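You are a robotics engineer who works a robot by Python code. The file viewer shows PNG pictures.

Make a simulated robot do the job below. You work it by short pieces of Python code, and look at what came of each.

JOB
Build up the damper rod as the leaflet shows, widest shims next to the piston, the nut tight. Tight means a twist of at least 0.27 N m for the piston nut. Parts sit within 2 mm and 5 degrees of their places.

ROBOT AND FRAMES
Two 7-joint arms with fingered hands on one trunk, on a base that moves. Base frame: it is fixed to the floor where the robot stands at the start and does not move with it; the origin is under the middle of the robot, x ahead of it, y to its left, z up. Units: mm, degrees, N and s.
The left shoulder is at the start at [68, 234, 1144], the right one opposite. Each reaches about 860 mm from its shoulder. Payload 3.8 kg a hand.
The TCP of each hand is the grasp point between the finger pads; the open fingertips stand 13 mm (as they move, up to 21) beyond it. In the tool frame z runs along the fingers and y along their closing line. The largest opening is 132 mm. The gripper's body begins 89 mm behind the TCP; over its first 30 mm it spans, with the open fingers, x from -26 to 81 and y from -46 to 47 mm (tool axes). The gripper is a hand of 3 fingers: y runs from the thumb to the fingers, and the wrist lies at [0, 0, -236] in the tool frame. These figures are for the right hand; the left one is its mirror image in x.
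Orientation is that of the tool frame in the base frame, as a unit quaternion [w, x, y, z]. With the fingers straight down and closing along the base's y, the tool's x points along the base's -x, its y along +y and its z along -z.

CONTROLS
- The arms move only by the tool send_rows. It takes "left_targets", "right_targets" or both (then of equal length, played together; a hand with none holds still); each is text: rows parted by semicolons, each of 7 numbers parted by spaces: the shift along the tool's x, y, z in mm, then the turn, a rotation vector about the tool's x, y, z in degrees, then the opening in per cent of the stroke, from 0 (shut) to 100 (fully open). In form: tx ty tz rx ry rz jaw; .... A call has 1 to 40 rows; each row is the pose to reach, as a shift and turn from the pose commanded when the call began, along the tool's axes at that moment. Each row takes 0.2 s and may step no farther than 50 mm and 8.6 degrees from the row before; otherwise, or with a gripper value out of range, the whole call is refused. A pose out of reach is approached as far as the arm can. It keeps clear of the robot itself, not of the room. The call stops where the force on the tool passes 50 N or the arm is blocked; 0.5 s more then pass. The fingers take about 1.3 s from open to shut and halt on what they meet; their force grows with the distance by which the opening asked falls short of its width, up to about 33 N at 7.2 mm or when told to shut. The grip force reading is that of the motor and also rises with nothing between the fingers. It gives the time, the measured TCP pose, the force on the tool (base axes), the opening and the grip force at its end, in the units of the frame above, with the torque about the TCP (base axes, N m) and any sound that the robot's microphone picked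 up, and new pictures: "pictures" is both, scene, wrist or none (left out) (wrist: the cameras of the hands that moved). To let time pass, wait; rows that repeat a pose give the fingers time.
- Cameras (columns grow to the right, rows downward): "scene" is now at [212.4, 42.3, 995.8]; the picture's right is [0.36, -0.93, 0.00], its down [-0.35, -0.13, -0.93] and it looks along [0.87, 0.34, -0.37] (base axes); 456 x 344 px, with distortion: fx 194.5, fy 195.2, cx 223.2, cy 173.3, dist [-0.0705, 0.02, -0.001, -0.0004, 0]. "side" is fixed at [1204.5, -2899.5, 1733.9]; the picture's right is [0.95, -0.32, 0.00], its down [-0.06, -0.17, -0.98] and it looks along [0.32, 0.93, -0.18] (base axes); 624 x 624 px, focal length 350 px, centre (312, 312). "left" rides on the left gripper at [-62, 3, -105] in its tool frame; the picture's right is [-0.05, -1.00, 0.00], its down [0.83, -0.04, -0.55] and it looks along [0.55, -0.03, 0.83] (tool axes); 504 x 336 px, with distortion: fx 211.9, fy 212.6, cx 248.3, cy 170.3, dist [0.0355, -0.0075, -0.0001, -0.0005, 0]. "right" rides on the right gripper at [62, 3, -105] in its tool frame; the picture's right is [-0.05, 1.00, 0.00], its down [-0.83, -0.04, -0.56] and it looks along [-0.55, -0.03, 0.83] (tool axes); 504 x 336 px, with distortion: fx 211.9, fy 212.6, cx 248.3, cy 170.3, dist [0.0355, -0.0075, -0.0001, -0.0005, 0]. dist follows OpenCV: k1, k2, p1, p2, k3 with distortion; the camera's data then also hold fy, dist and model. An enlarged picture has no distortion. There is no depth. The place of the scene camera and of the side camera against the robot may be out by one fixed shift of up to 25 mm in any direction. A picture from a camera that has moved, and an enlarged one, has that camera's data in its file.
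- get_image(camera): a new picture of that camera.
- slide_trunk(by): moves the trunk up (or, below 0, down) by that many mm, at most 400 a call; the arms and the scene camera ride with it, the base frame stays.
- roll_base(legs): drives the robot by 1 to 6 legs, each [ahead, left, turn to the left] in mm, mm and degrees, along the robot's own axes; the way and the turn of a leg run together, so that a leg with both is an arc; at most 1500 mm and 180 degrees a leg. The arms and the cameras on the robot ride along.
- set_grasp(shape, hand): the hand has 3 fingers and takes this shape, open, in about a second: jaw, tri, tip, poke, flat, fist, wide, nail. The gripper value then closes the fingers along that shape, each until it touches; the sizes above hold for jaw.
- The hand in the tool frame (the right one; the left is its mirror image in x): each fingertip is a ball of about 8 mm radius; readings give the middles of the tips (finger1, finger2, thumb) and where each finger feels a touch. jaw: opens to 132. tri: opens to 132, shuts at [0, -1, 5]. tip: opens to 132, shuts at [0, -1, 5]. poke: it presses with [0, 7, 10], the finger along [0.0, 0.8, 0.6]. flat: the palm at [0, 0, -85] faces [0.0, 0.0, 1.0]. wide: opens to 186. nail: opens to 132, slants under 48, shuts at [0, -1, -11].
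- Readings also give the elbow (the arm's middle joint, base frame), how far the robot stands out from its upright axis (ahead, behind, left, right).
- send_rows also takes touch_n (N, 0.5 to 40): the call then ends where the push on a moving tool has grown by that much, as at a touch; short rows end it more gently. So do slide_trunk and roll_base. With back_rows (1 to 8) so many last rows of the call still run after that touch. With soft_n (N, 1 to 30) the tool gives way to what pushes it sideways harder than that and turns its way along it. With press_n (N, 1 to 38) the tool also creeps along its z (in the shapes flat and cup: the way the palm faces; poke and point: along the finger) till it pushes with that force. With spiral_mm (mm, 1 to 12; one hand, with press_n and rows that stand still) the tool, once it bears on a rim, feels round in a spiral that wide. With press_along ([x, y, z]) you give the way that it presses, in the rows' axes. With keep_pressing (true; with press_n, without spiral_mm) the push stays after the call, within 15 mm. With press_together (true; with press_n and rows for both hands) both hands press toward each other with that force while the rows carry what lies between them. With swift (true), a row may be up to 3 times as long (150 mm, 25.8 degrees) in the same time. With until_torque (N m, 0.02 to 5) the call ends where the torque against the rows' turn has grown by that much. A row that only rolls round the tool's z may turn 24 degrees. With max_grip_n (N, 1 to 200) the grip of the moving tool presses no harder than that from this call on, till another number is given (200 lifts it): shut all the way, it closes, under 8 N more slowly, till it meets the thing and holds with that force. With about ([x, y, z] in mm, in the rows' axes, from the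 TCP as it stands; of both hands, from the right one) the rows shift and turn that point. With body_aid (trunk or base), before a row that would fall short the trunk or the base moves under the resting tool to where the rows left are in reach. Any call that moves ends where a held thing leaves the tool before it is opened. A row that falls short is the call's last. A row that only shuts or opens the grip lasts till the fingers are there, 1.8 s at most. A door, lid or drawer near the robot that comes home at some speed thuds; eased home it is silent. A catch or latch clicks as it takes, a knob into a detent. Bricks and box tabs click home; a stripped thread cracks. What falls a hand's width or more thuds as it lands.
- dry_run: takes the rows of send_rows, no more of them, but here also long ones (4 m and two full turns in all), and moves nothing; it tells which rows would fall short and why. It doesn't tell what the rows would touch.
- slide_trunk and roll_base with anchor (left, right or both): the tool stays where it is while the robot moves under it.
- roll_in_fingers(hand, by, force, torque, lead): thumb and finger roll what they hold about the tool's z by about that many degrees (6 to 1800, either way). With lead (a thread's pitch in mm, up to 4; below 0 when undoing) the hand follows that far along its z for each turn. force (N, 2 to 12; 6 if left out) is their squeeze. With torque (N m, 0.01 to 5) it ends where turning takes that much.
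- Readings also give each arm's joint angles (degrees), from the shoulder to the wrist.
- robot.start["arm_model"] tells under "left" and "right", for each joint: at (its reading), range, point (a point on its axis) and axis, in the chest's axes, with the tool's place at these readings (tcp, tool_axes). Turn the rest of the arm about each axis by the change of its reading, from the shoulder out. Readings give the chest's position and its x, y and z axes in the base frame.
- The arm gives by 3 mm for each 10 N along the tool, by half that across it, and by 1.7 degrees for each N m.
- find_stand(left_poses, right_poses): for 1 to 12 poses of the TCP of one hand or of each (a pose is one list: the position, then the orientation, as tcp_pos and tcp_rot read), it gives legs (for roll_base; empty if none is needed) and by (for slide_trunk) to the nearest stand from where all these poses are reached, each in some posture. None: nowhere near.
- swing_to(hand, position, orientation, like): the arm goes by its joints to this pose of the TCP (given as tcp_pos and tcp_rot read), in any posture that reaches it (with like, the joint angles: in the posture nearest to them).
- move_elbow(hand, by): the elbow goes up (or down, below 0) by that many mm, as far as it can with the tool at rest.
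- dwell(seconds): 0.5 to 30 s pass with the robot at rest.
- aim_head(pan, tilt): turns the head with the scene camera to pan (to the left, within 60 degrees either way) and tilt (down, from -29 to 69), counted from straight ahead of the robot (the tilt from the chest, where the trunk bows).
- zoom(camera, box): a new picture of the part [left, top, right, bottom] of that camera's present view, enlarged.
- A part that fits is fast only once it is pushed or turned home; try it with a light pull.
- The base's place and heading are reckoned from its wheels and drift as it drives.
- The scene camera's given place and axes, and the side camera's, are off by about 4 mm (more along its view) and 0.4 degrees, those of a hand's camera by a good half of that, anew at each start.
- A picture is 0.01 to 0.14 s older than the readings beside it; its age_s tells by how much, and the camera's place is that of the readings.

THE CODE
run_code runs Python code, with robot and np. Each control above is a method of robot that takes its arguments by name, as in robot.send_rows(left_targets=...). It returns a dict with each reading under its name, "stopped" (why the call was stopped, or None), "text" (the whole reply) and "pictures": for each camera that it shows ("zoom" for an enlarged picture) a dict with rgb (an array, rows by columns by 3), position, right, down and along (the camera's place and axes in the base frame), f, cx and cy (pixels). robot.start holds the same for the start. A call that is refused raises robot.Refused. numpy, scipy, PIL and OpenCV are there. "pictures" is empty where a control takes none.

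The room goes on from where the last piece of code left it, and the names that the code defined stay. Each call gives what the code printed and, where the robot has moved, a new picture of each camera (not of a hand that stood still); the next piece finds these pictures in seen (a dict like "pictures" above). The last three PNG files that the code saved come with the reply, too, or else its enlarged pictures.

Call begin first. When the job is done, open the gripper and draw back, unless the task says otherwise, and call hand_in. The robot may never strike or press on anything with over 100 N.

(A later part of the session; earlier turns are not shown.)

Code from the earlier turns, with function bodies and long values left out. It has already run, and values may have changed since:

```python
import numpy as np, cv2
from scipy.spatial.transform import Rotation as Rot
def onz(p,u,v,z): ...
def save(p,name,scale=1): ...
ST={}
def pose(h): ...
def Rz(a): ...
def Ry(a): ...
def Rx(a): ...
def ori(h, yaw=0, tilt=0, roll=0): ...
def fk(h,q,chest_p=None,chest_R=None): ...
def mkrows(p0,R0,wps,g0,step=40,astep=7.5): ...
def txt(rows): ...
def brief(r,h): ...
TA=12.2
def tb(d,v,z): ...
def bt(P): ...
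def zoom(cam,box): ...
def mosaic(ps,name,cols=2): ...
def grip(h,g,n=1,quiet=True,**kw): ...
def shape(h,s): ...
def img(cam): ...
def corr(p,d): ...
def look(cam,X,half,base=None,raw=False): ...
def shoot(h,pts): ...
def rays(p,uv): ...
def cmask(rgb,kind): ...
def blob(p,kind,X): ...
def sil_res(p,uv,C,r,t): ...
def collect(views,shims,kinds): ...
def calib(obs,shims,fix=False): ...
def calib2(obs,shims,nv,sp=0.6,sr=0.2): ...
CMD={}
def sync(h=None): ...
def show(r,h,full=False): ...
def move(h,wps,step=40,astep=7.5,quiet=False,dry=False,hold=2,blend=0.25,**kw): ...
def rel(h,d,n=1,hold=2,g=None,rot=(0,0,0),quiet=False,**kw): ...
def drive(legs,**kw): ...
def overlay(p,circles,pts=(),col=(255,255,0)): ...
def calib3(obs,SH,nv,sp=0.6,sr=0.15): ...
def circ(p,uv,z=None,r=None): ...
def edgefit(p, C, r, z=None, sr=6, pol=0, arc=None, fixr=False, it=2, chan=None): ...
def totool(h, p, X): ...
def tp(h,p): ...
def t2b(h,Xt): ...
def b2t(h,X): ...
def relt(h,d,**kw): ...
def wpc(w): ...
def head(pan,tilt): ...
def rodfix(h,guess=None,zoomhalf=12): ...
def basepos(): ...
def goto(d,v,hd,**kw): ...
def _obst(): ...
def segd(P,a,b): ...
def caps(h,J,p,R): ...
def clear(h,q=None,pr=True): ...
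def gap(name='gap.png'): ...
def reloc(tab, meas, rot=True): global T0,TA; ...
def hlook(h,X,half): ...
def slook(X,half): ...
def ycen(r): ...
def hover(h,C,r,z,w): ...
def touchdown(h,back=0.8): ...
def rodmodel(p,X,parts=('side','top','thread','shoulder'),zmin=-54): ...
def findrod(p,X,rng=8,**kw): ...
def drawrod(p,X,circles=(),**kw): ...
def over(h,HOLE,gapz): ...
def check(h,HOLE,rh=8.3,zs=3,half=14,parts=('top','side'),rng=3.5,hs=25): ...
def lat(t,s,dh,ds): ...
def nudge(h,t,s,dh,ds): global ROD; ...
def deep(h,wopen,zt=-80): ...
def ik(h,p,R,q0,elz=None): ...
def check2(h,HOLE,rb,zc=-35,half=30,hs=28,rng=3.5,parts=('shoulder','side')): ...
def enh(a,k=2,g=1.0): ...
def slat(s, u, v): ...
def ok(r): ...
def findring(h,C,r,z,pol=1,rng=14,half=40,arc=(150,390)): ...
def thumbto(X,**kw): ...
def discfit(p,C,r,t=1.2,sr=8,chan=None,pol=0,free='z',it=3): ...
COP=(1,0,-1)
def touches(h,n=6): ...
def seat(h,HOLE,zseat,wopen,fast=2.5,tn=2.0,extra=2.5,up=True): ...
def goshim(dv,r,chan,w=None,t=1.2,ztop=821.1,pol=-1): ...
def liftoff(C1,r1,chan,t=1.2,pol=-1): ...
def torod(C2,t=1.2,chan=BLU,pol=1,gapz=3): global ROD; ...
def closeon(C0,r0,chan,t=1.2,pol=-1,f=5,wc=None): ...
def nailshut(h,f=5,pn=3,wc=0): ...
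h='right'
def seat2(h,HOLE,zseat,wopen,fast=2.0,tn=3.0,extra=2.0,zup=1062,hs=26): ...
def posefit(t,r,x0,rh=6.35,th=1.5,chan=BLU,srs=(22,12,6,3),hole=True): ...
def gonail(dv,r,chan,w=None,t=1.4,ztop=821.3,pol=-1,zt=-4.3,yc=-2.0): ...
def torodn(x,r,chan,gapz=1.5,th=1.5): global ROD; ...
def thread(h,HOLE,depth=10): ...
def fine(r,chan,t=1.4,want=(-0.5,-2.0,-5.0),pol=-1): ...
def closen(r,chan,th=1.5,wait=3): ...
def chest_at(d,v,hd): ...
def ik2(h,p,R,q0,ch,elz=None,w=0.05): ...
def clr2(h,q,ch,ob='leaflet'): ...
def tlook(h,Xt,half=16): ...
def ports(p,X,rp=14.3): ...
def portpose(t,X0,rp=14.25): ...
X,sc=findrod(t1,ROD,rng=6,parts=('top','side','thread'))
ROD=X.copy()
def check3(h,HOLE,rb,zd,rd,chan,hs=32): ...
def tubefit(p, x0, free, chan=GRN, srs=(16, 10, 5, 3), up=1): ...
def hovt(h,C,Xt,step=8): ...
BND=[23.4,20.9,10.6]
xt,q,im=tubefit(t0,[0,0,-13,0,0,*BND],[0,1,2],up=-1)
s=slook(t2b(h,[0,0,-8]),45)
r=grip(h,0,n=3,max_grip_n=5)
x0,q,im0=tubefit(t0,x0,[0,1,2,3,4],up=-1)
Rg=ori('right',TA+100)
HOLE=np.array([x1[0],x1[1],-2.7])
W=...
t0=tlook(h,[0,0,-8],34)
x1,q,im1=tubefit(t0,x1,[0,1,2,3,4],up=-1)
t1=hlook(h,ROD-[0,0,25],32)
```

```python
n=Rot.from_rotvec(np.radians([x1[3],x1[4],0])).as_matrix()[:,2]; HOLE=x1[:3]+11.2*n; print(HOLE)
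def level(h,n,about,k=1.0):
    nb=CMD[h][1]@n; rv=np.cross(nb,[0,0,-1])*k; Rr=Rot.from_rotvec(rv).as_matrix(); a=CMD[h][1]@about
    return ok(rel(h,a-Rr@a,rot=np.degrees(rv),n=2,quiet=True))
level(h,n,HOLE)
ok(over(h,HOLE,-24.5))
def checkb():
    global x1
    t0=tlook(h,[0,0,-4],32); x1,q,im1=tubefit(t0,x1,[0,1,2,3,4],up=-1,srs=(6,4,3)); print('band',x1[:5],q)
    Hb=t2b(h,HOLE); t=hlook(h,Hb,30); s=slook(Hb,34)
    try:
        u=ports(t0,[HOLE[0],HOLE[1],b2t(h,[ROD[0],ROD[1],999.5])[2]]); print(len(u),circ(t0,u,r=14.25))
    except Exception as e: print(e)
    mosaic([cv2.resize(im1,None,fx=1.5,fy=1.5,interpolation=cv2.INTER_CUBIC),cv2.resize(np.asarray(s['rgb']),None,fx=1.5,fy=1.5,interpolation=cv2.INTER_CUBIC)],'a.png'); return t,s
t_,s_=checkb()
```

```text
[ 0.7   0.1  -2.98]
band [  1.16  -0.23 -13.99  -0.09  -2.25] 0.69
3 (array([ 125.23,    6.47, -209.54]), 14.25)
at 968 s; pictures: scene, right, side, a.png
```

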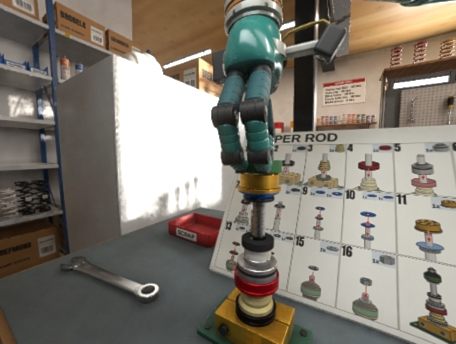

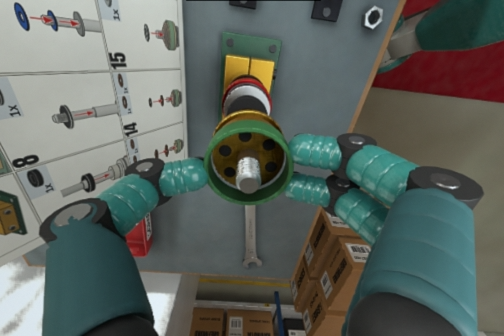

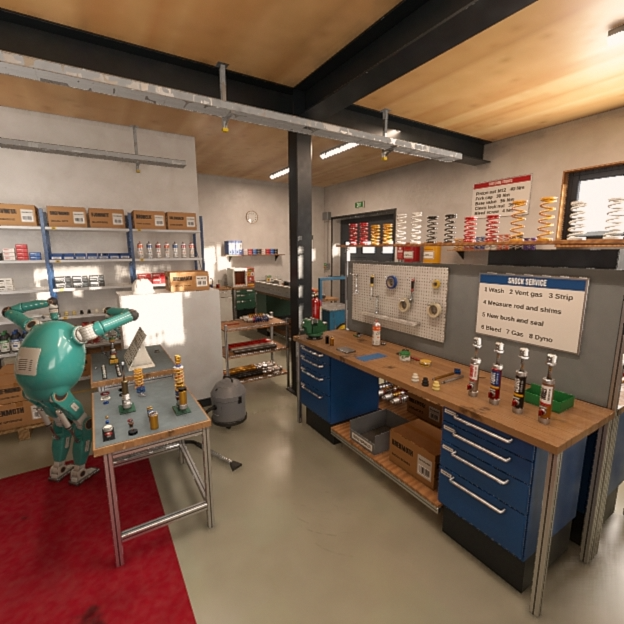

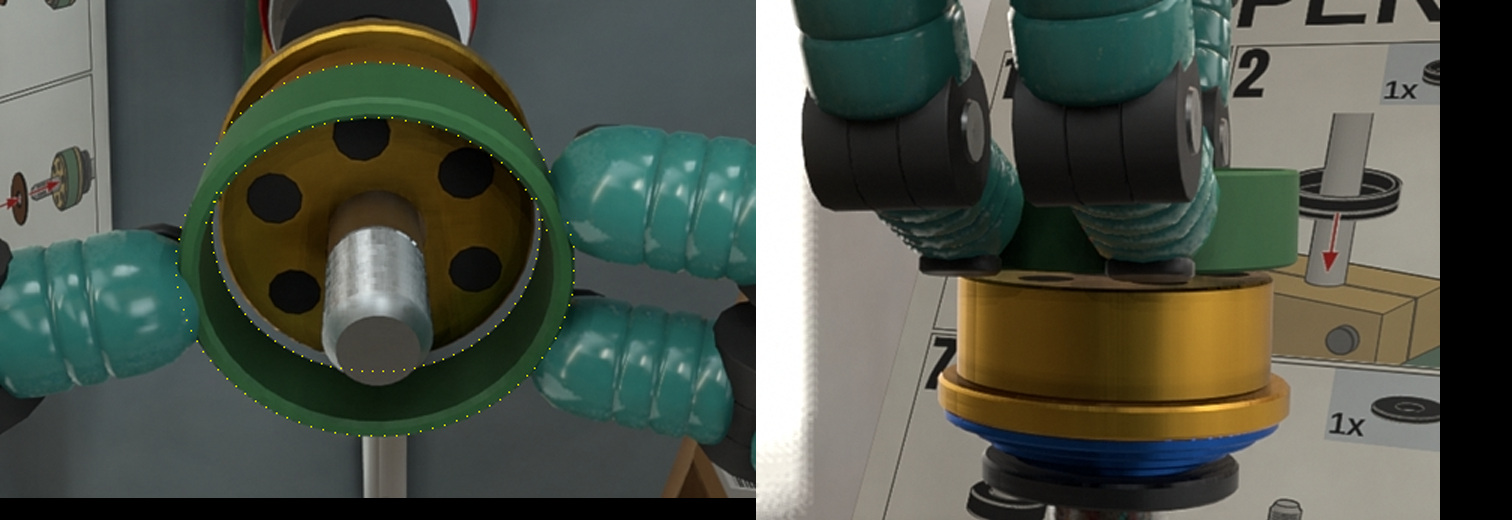

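```python
nudge(h,t_,s_,0,-0.3)
r=rel(h,[0,0,-7],n=12,touch_n=2.5,hold=0); print(t2b(h,HOLE)[2]); t_,s_=checkb()
```

```text
stop=None p=[537.3 280.4 993. ] F=[0.1, -1.2, -0.4] T=[-0.03, 0.02, 0.04] w=39.6 gf=5.0
   | right_touch: [[9.9, 21.1, -11.7], [-7.9, 20.7, -11.0], [-0.4, -23.2, -12.1]]
996.5
band [  1.19  -0.38 -14.35  -0.63   0.68] 0.44
4 (array([ 124.06,    6.13, -202.26]), 14.25)
at 971 s; pictures: scene, right, side, a.png
```

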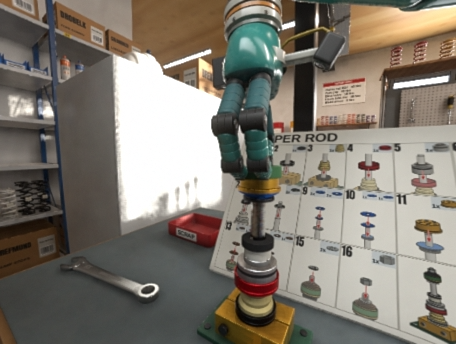

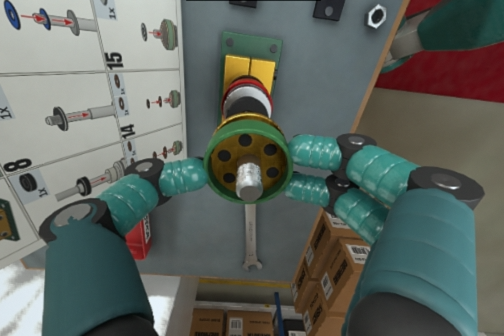

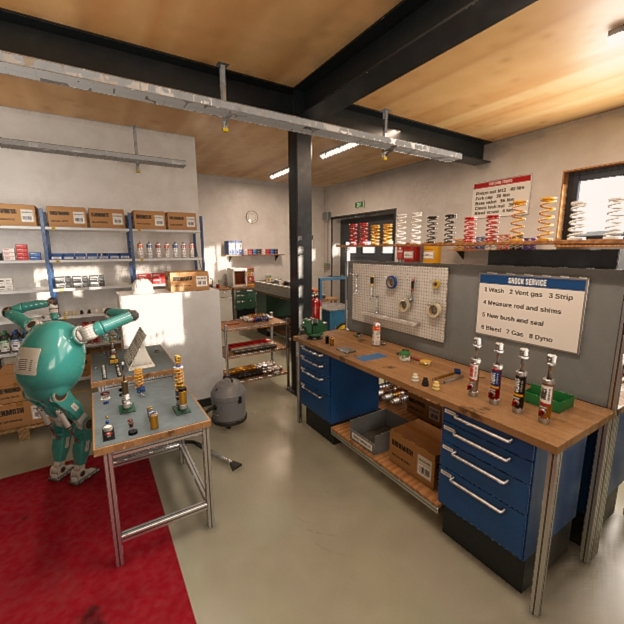

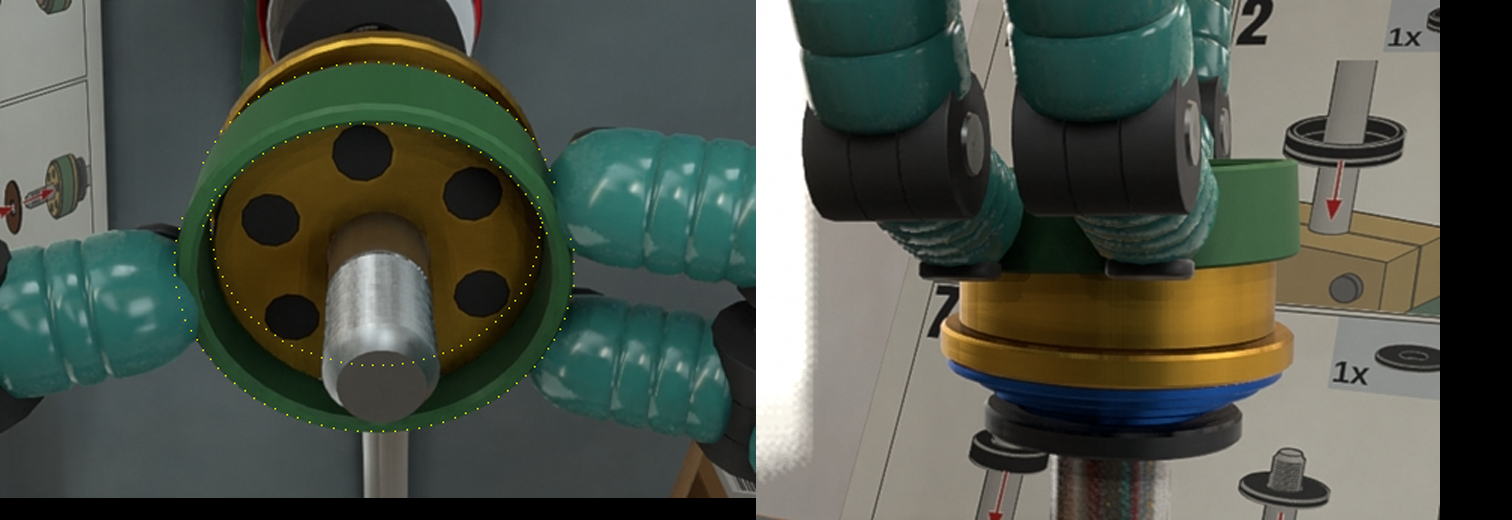

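```python
r=rel(h,[0,0,-11],n=16,touch_n=3,hold=0); print(t2b(h,HOLE)[2]); t_,s_=checkb()
```

```text
stop=None p=[537.8 282.2 982.5] F=[0.2, -0.9, 1.1] T=[0.01, -0.02, -0.01] w=37.8 gf=4.1
   | right_touch: [[7.1, 23.3, -2.7], [-7.2, 21.8, -4.5], [0.8, -21.3, -4.2]]
985.5
band [  1.31   0.42 -15.61   1.08  -2.81] 0.46
5 (array([ 123.44,    5.7 , -191.4 ]), 14.25)
at 975 s; pictures: scene, right, side, a.png
```

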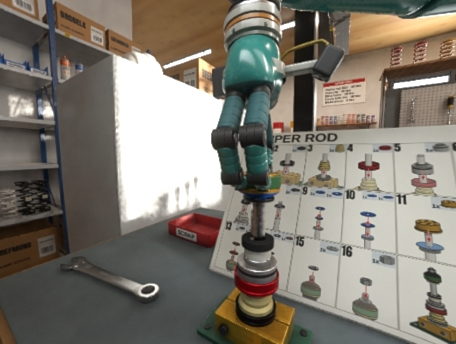

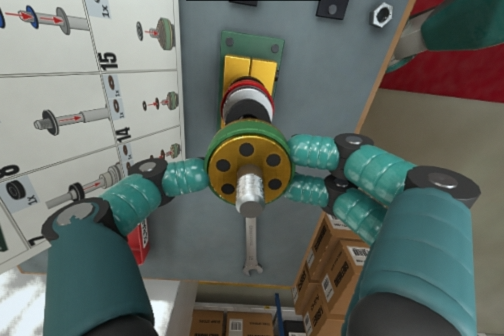

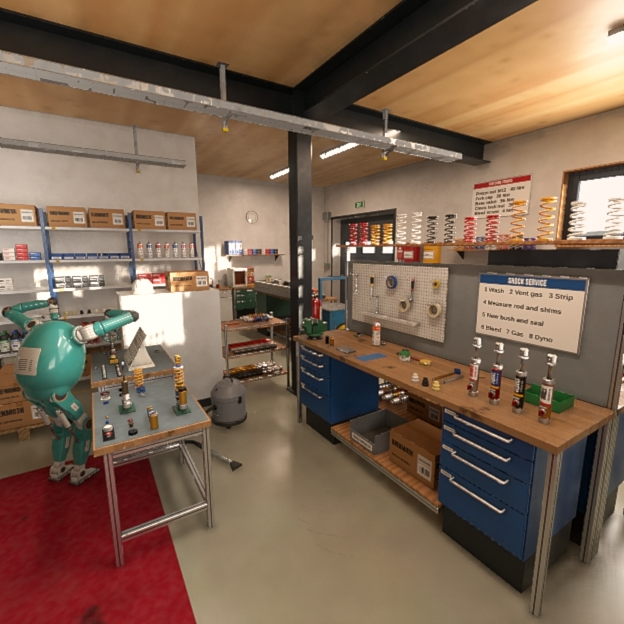

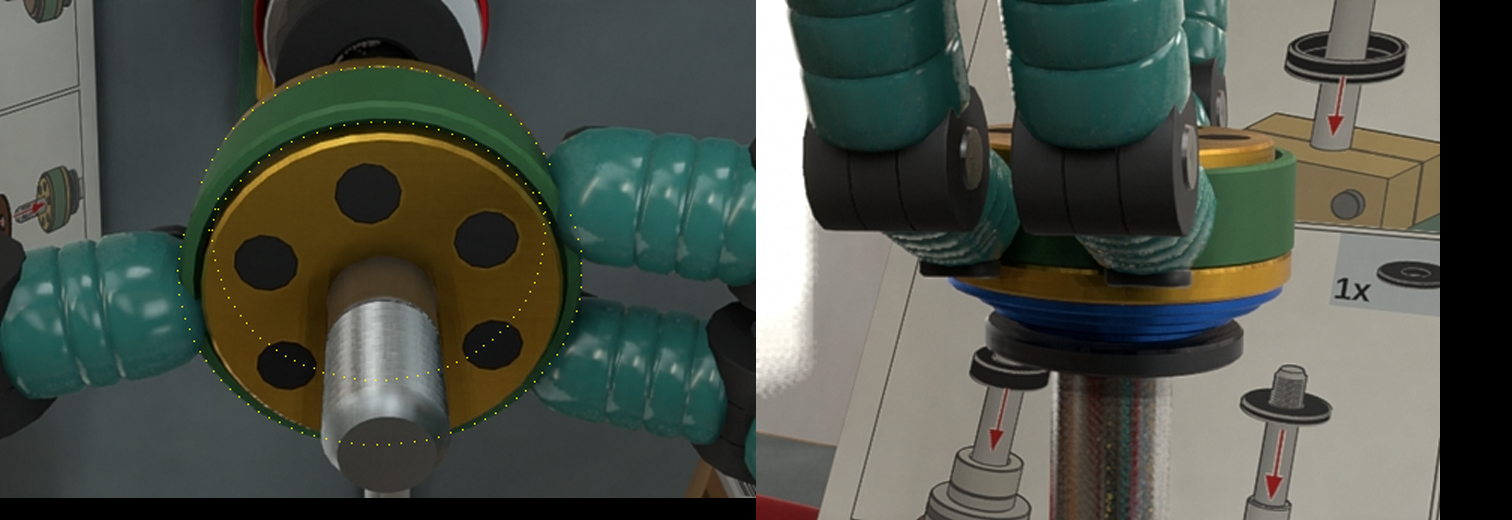

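```python
r=grip(h,wpc(60),n=3); show(r,h)
ok(rel(h,[0,0,1070-CMD[h][0][2]],n=10,touch_n=4,quiet=True))
s2=slook([ROD[0],ROD[1],998],36); t2=hlook(h,[ROD[0],ROD[1],998],32); mosaic([s2,t2],'a.png')
print(circ(t2,ports(t2,[ROD[0],ROD[1],999.5]),r=14.25))
```

```text
stop=None p=[536.5 281.4 980.7] F=[0.31, -0.08, 0.39] T=[0.01, -0.01, -0.02] w=59.7 gf=0.2
(array([536.41, 281.73, 998.29]), 14.25)
at 981 s; pictures: scene, right, side, a.png
```

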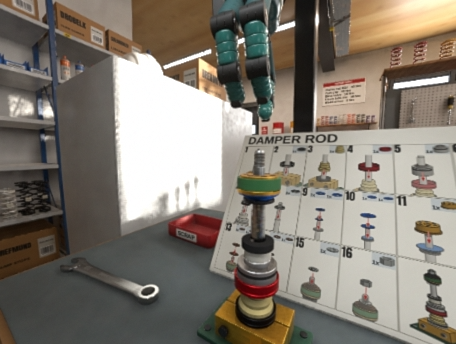

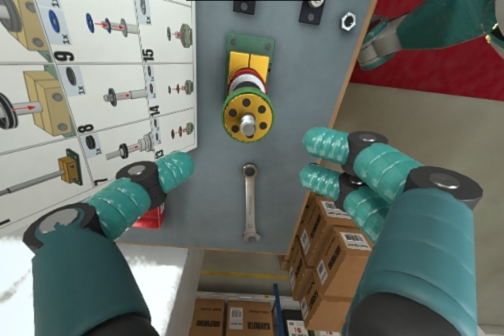

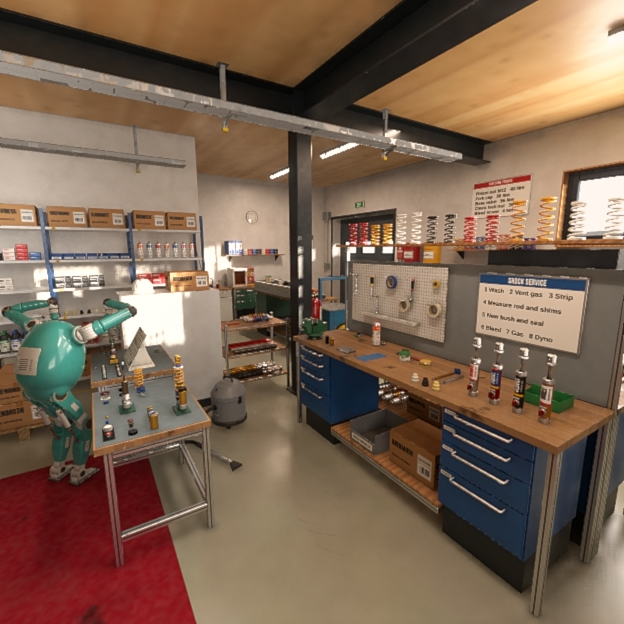

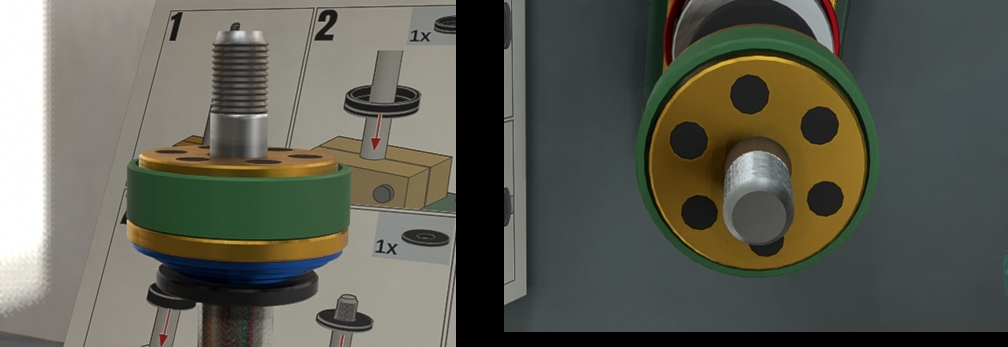

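```python
ok(move(h,[(tb(171,416,1120),None,None),(tb(110,320,1150),ori('right',TA+110),wpc(44))],quiet=True))
(d0,v0),h0=basepos(); dl=Rz(-h0)@np.array([-220-d0,419-v0,0])
r=drive([[float(dl[0]),float(dl[1]),0.],[0.,0.,float(-9-h0)]]); ok(r)
r=goto(-200,419,-9)
ROD=tb(172,416.5,1028); Rg=ori('right',TA+100)
W=[(tb(150,380,1120),Rg,None),(ROD-Rg@np.array([30,-1,50.]),Rg,None)]
move(h,W,dry=True); ok(move(h,W)); clear(h); head(8,8)
t1=hlook(h,ROD-[0,0,25],45); X,sc=findrod(t1,ROD,rng=24,parts=('top','thread')); print('rod',bt(X),sc)
save(drawrod(t1,X,parts=('top','thread')),'a.png')
```

```text
base [-222.23  417.72    0.  ] hd -7.4 stop None [372.0, 280.0, 607.0, 482.0]
base [-197.55  419.63    0.  ] hd -8.8 stop None [371.0, 280.0, 607.0, 482.0]
every row is in reach
stop=None p=[ 528.   310.8 1074.8] F=[0.07, 0.48, -0.1] T=[-0.01, 0.03, -0.01] w=43.1 gf=0.2 q=[126.9, 28.3, -66.5, 95.1, 110.1, -97.7, -101.1] el=[ 136.01  157.94 1261.2 ]
clear {'leaflet': (218, 'palm'), 'rod': (135, 'palm'), 'spring': (383, 'elbow')}
Traceback (most recent call last):
  File "code166", line 8, in <module>
    t1=hlook(h,ROD-[0,0,25],45); X,sc=findrod(t1,ROD,rng=24,parts=('top','thread')); print('rod',bt(X),sc)
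                                      ~~~~~~~^^^^^^^^^^^^^^^^^^^^^^^^^^^^^^^^^^^^^^
cv2.error: OpenCV(4.12.0) /io/opencv/modules/imgproc/src/imgwarp.cpp:1713: error: (-215:Assertion failed) dst.cols < SHRT_MAX && dst.rows < SHRT_MAX && src.cols < SHRT_MAX && src.rows < SHRT_MAX in function 'remap'
at 992 s; pictures: scene, right, left, side, 1551_zoom.png
```

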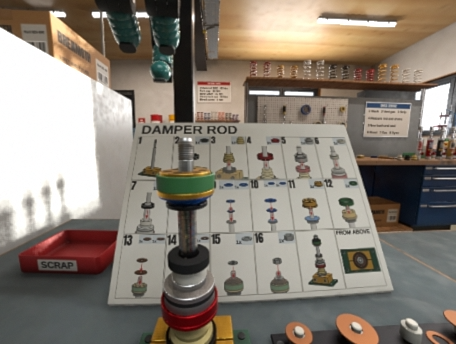

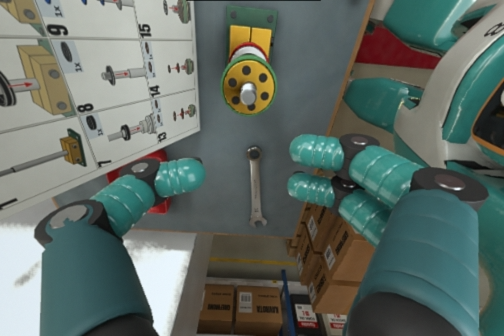

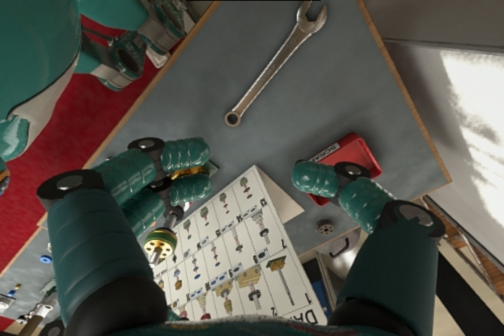

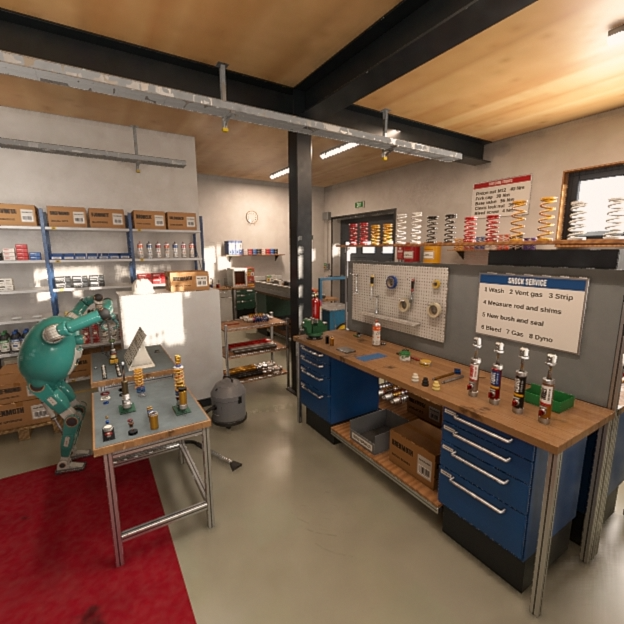

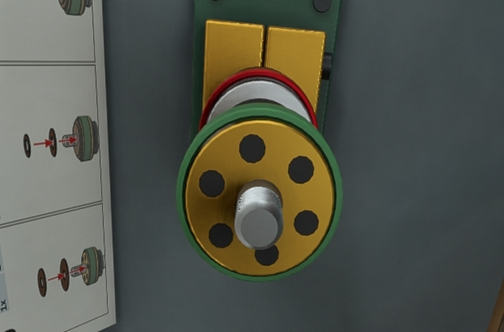

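```python
c0=onz(t1,258,204,999.5); u=ports(t1,c0); Cp,rp=circ(t1,u,999.5); print(len(u),bt(Cp),rp)
X,sc=findrod(t1,[Cp[0],Cp[1],1028],rng=3,parts=('top','thread')); print(bt(X),sc)
ROD=np.array([Cp[0],Cp[1],1028.]); reloc([(172,416.5)],[ROD],rot=False)
ok(move(h,[(tb(160,350,1075),None,None),(tb(189,200,960),ori('right',TA+90),None)],step=30,quiet=True))
C=tb(189,105,821.3); p=hlook(h,C,34); C,r1,q=discfit(p,C,16.8,1.4,sr=40,chan=COP,pol=-1,free='r',it=6); print(bt(C),r1,q)
C2=tb(189,238,821.3); p2=hlook(h,C2,34); C2,r2,q=discfit(p2,C2,19.8,1.4,sr=40,chan=COP,pol=-1,free='r',it=6); print(bt(C2),r2,q)
mosaic([overlay(p,[(C,r1)]),overlay(p2,[(C2,r2)])],'a.png')
```

```text
5 [168.6  427.02 999.5 ] 14.26124753038522
[ 168.91  426.02 1028.  ] 0.9
frame [ 448.24 -152.79    0.  ] 11.519925073295658
[197.1  107.48 821.3 ] 16.698181049771676 0.38
[192.92 240.08 821.3 ] 19.921768483985172 0.98
at 995 s; pictures: scene, right, side, a.png
```

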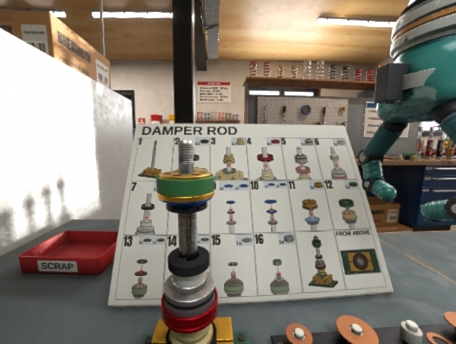

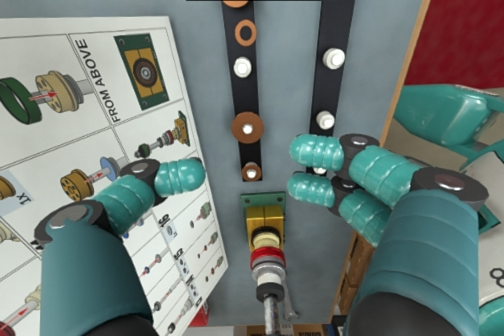

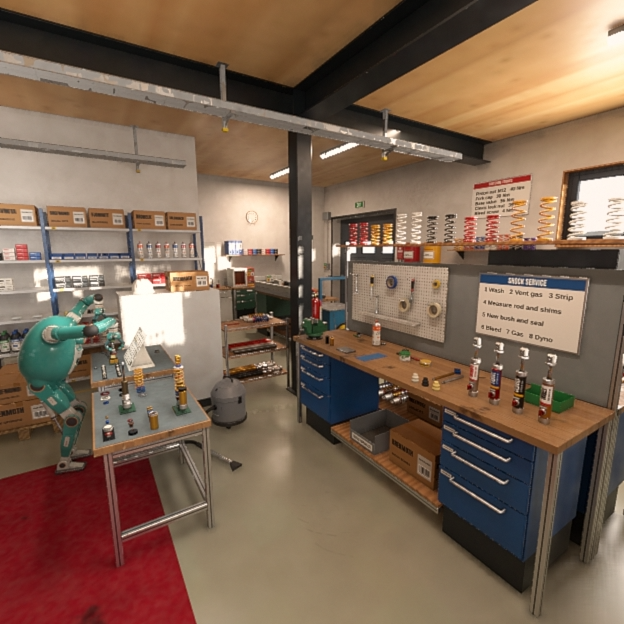

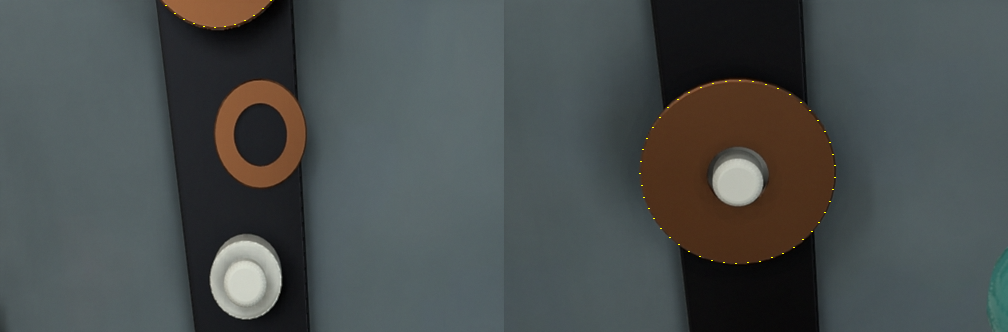

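```python
reloc([(172,416.5),(189,105),(189,238)],[ROD,C,C2]); RS=ori('right',TA+90); print(basepos())
def gonail(dv,r,chan,w=None,t=1.4,ztop=821.3,pol=-1,zt=-4.6,yc=-2.0,first=True):
    h='right'; w=w or min(2*r+4,46)
    W=[(tb(160,350,1065),None,None)] if first else []
    ok(move(h,W+[(tb(min(dv[0]+20,185),min(dv[1],240),960),RS,wpc(w)),(tb(dv[0],min(dv[1],270),870),None,None),(tb(dv[0],dv[1],850),None,None)],step=30,quiet=True))
    C=tb(dv[0],dv[1],ztop); p=hlook(h,C,r+10); C,r1,q=discfit(p,C,r,t,sr=26,chan=chan,pol=pol,free='r',it=5); print('far',bt(C),round(r1,2),q); assert q>0.5 and abs(r1-r)<0.9
    def hov(z):
        p,R=CMD[h]; d=np.array([C[0],C[1],z])-R@np.array([-0.3,yc,0])-p
        return ok(rel(h,d,n=max(1,int(np.ceil(np.linalg.norm(d)/6))),quiet=True,touch_n=5))
    hov(828)
    p=hlook(h,C,r+8); C,r1,q=discfit(p,C,r,t,sr=16,chan=chan,pol=pol,free='r',it=4); print('mid',bt(C),round(r1,2),q); assert q>0.5
    hov(824); ok(rel(h,[0,0,ztop-t/2+zt-CMD[h][0][2]],n=4,touch_n=3,quiet=True))
    p0=tlook(h,[0,yc,zt],r+8); C0,r0,q=discfit(p0,[0,yc,zt-t/2],r,t,sr=16,chan=chan,pol=pol,free='r',it=4); print('at',C0,round(r0,2),q,'z meas',pose(h)[0][2],'w',ST['right_grip_width'])
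    return C0,r0,p0
head(-15,33)
C0,r0,p0=gonail((189,238),19.9,COP,first=False)
C0=fine(19.9,COP,want=(-0.5,-2,-5.3))
z=robot.zoom(camera="side",box=[100,325,160,385])['pictures']['zoom']; mosaic([p0,z],'a.png')
```

```text
frame [ 459.41 -153.81    0.  ] 13.031059321501317
(array([-193.85,  417.57]), -10.331059321501318)
far [188.91 237.97 821.3 ] 19.85 0.98
mid [188.7  237.25 821.3 ] 19.95 0.97
at [-0.   -2.66 -5.3 ] 19.91 0.94 z meas 816.2 w 43.1
fine [ 0.04 -2.66 -5.33] 0.93 z meas 816.3
at 1002 s; pictures: scene, right, side, a.png
```

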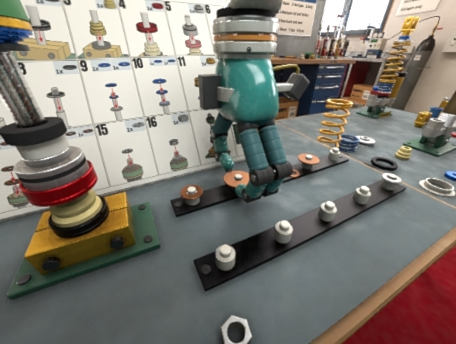

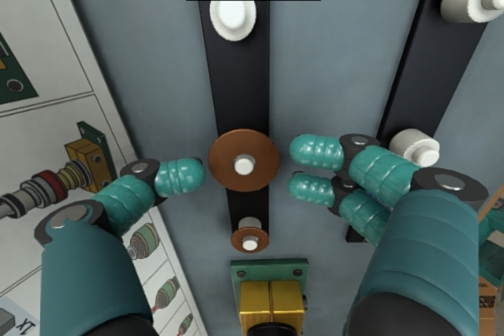

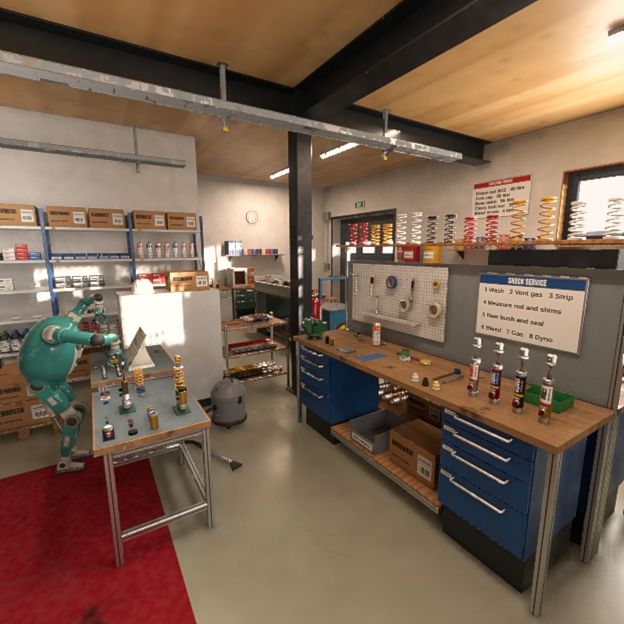

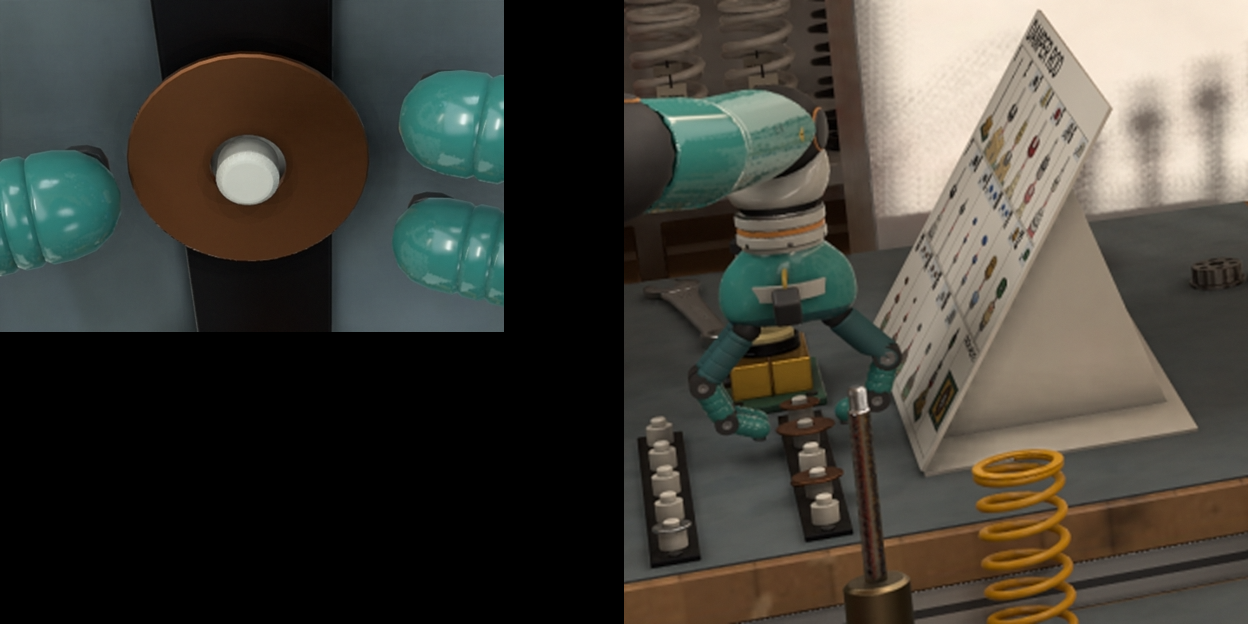

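```python
x1,q1=closen(19.9,COP,wait=5)
```

```text
stop=None p=[588.4 120.4 816.4] F=[0.03, -0.09, 0.37] T=[-0.02, 0.0, -0.01] w=27.1 gf=4.0
   | right_touch: [[7.8, 17.0, -4.2], [-8.5, 15.9, -3.9], [0.8, -21.6, -4.0]]
[  7.8   16.83  -4.3   -8.2   16.47  -4.07   1.07 -20.97  -4.3 ]
[  8.23  16.83  -4.1   -8.13  15.9   -3.87   1.23 -20.9   -3.73] 26.7 3.4
[ 0.6  -2.59 -5.03 -1.06  1.17] 0.81
at 1013 s; pictures: scene, right, side, a.png
```

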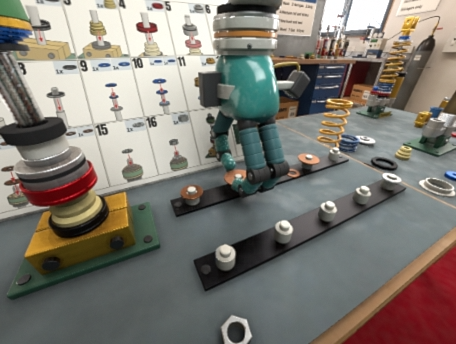

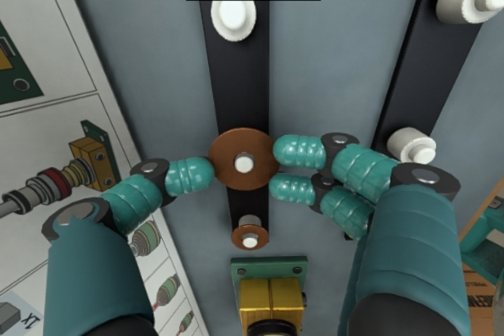

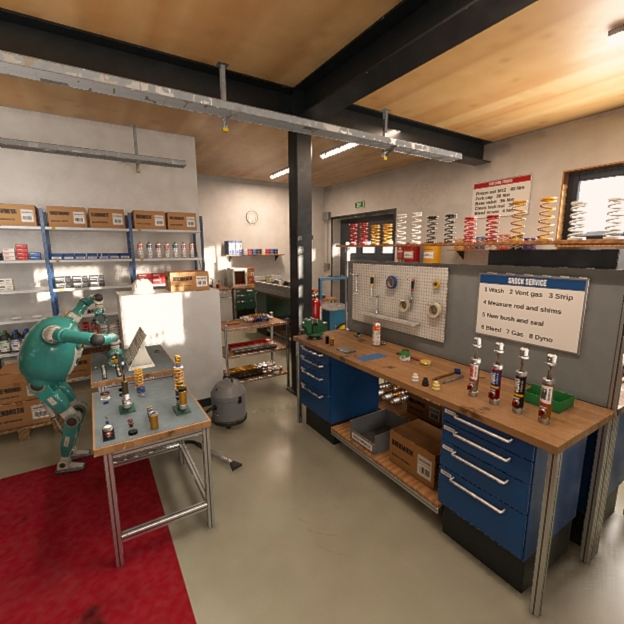

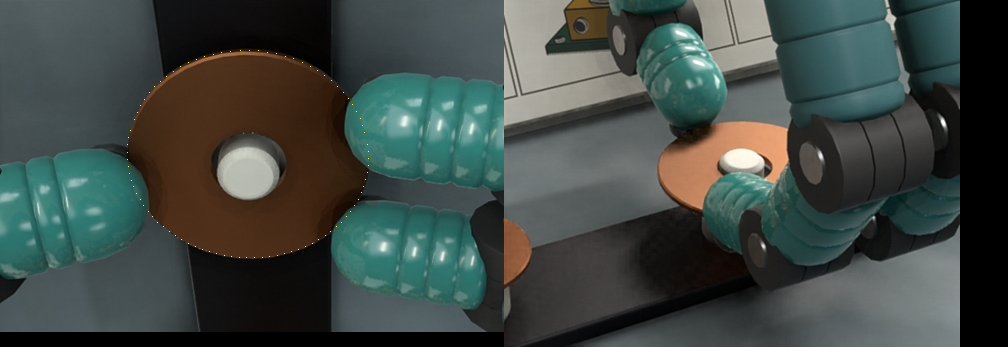

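```python
def torodn(x,r,chan,gapz=0.5,th=1.5,rh=6.35):
    global ROD
    h='right'; ok(rel(h,[0,0,16],n=6,quiet=True,hold=0))
    head(8,8); Rg=ori('right',TA+100); p=bt(CMD[h][0])
    ok(move(h,[(tb(min(p[0],189),min(p[1],280),880),None,None),(tb(160,290,1000),None,None),(tb(160,320,1055),Rg,None),(ROD-Rg@np.array([34,-1,20.]),None,None)],step=20,quiet=True))
    t1=hlook(h,ROD-[0,0,10],18); X,sc=findrod(t1,ROD,rng=5,parts=('top','side','thread'),zmin=-20); print('rod',bt(X),sc); assert sc>0.5; ROD=X.copy()
    t2=tlook(h,[0,-2,-4],r+8); x3,q3,im3=posefit(t2,r,x,chan=chan,th=th,rh=rh,srs=(12,6,3)); print('part',x3,q3); assert q3>0.5
    HOLE=np.array([x3[0],x3[1],x3[2]+th]); ok(over(h,HOLE,gapz))
    t_,s_,X=check(h,HOLE,rh=rh,parts=('top',),hs=22); return HOLE,t_,s_,X
HOLE,t_,s_,X=torodn(x1,19.9,COP,gapz=1.5)
```

```text
rod [ 172.55  415.44 1028.  ] 0.79
part [ 0.74 -2.71 -4.9  -0.54 -0.45] 0.83
rod-hole (tool) [ 0.26 -0.62  1.5 ] 0.63
at 1023 s; pictures: scene, right, side, a.png
```

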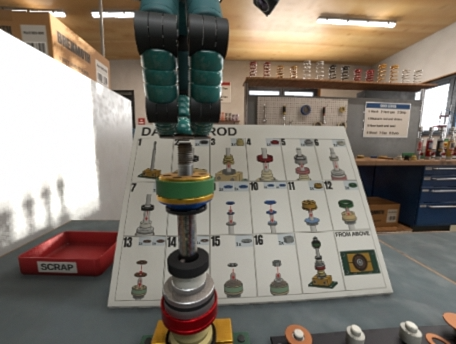

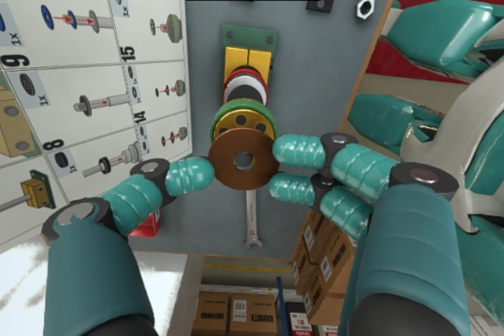

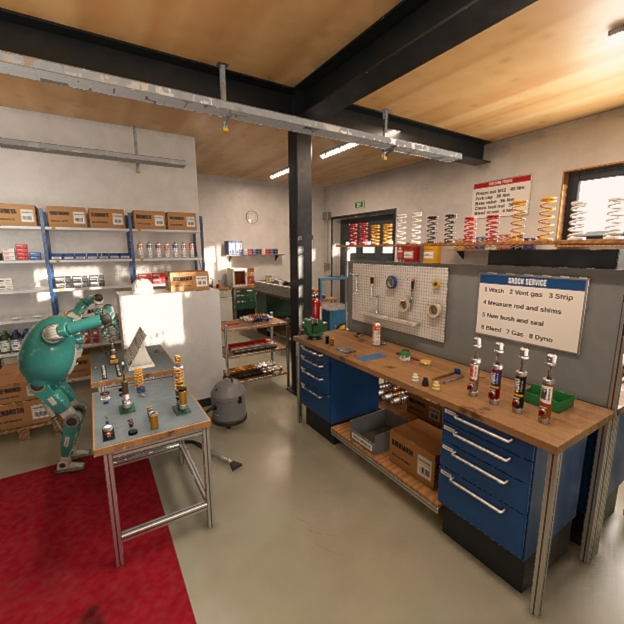

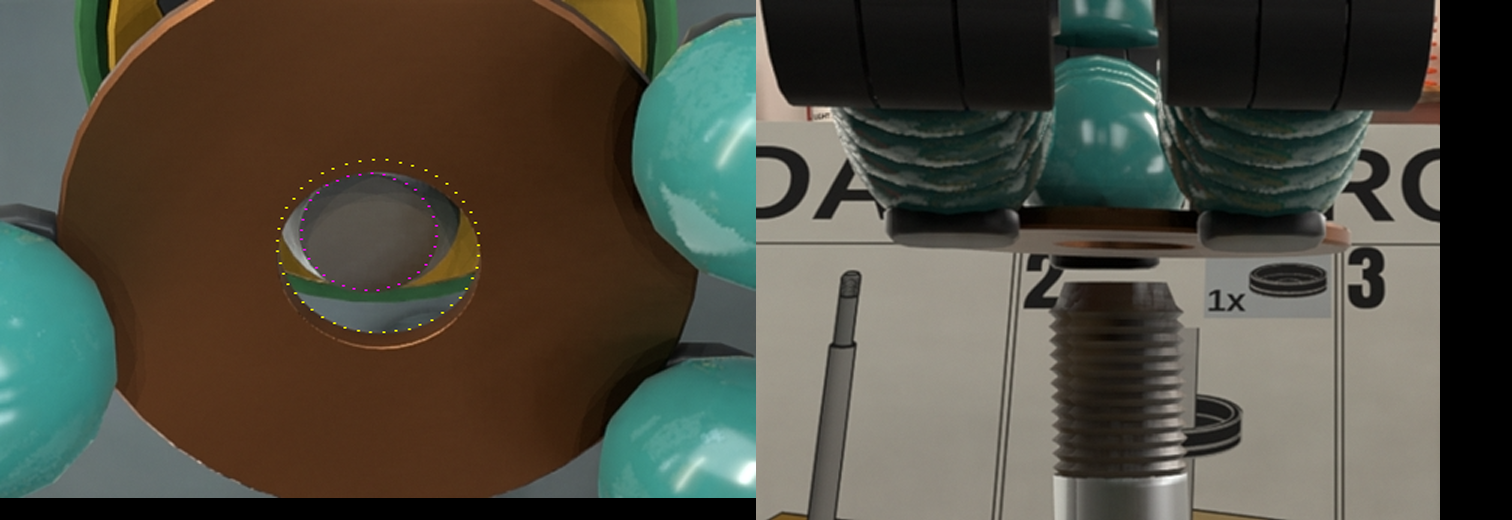

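```python
nudge(h,t_,s_,-0.55,-0.75)
def finish(r,chan,zseat,wopen,th=1.5,depth=11):
    if thread(h,HOLE,depth):
        t2=tlook(h,[0,-2,-4],r+8); x3,q3,im3=posefit(t2,r,[HOLE[0],HOLE[1],HOLE[2]-th,0,0],hole=False,chan=chan,th=th,srs=(6,3)); print(x3,q3); save(im3,'b.png')
        assert q3>0.35 and abs(x3[3])<7 and abs(x3[4])<7
        print(seat2(h,HOLE,zseat,wopen,extra=1.5,hs=28))
finish(19.9,COP,1000,42)
```

```text
[ 0.34 -3.06 -4.8  -2.94  0.61] 0.64
stop at 1008.9 [ 0.08 -0.17 -0.18]
stop=Y:stopped in row 8 (right hand): the force on the tool changed by as much as was asked; the commanded pose now l p=[531.9 291.4 997.4] F=[-0.5, -0.2, 1.4] T=[0.02, 0.0, -0.01] w=27.1 gf=3.8
   | right_touch: [[8.6, 16.5, -4.1], [-8.1, 16.4, -3.8], [1.1, -20.8, -4.0]]
bottom at 1000.785419763253
stop=None p=[531.9 291.3 997.1] F=[0.17, 0.03, 0.66] T=[0.03, 0.0, 0.02] w=40.0 gf=0.1
True
at 1037 s; pictures: scene, right, side, b.png, a.png
```

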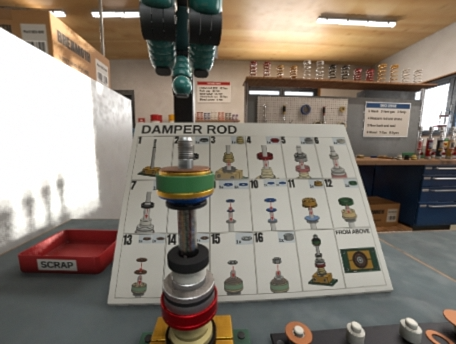

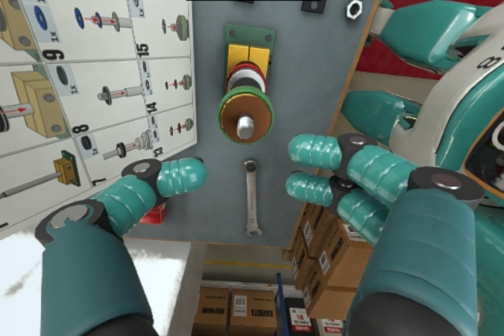

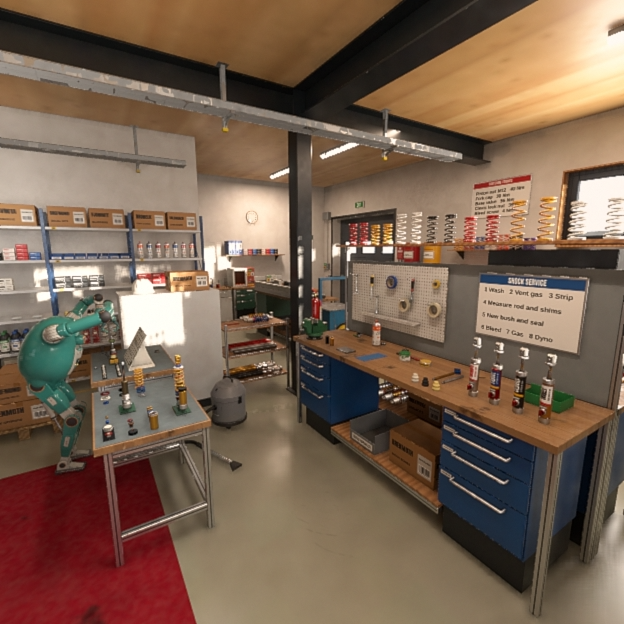

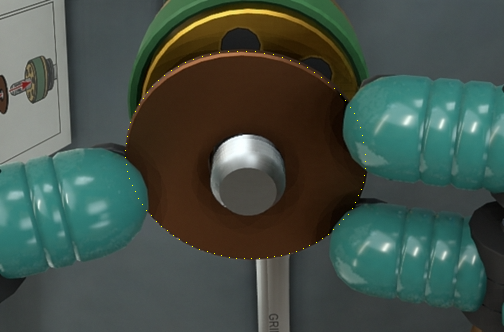

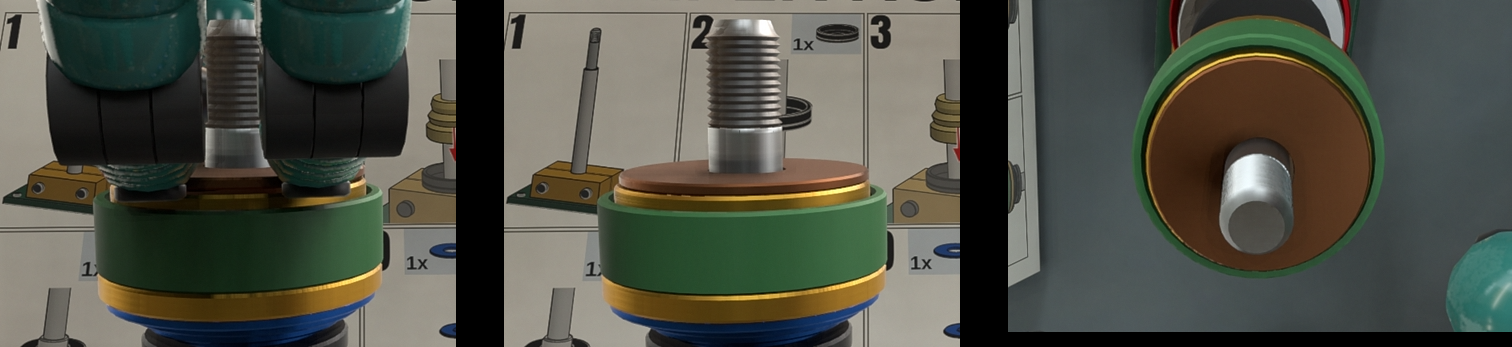

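```python
head(-30,28)
C0,r0,p0=gonail((189,105),16.9,COP)
C0=fine(16.9,COP,want=(-0.5,-2,-5.3))
x1,q1=closen(16.9,COP,wait=5)
```

```text
far [189.19 105.07 821.3 ] 16.72 0.97
mid [189.44 106.81 821.3 ] 17.04 0.82
at [-0.37 -1.3  -5.3 ] 17.11 0.77 z meas 813.4 w 37.3
fine [ 0.34 -1.23 -6.49] 0.77 z meas 813.4
fine [-0.6  -1.98 -5.34] 0.78 z meas 814.4
stop=None p=[619.8  -7.6 814.9] F=[0.32, -0.15, 1.0] T=[-0.03, 0.03, 0.04] w=22.7 gf=4.0
   | right_touch: [[7.9, 14.8, -5.0], [-7.9, 12.3, -4.7], [1.0, -17.3, -5.2]]
[  8.07  15.1   -4.83  -7.83  13.07  -4.9    0.67 -18.03  -4.5 ]
[  7.63  15.03  -4.63  -7.87  13.1   -4.8    0.97 -18.27  -4.03] 22.2 5.3
[ 0.71 -1.78 -5.82 -0.94  2.27] 0.72
at 1058 s; pictures: scene, right, side, a.png
```

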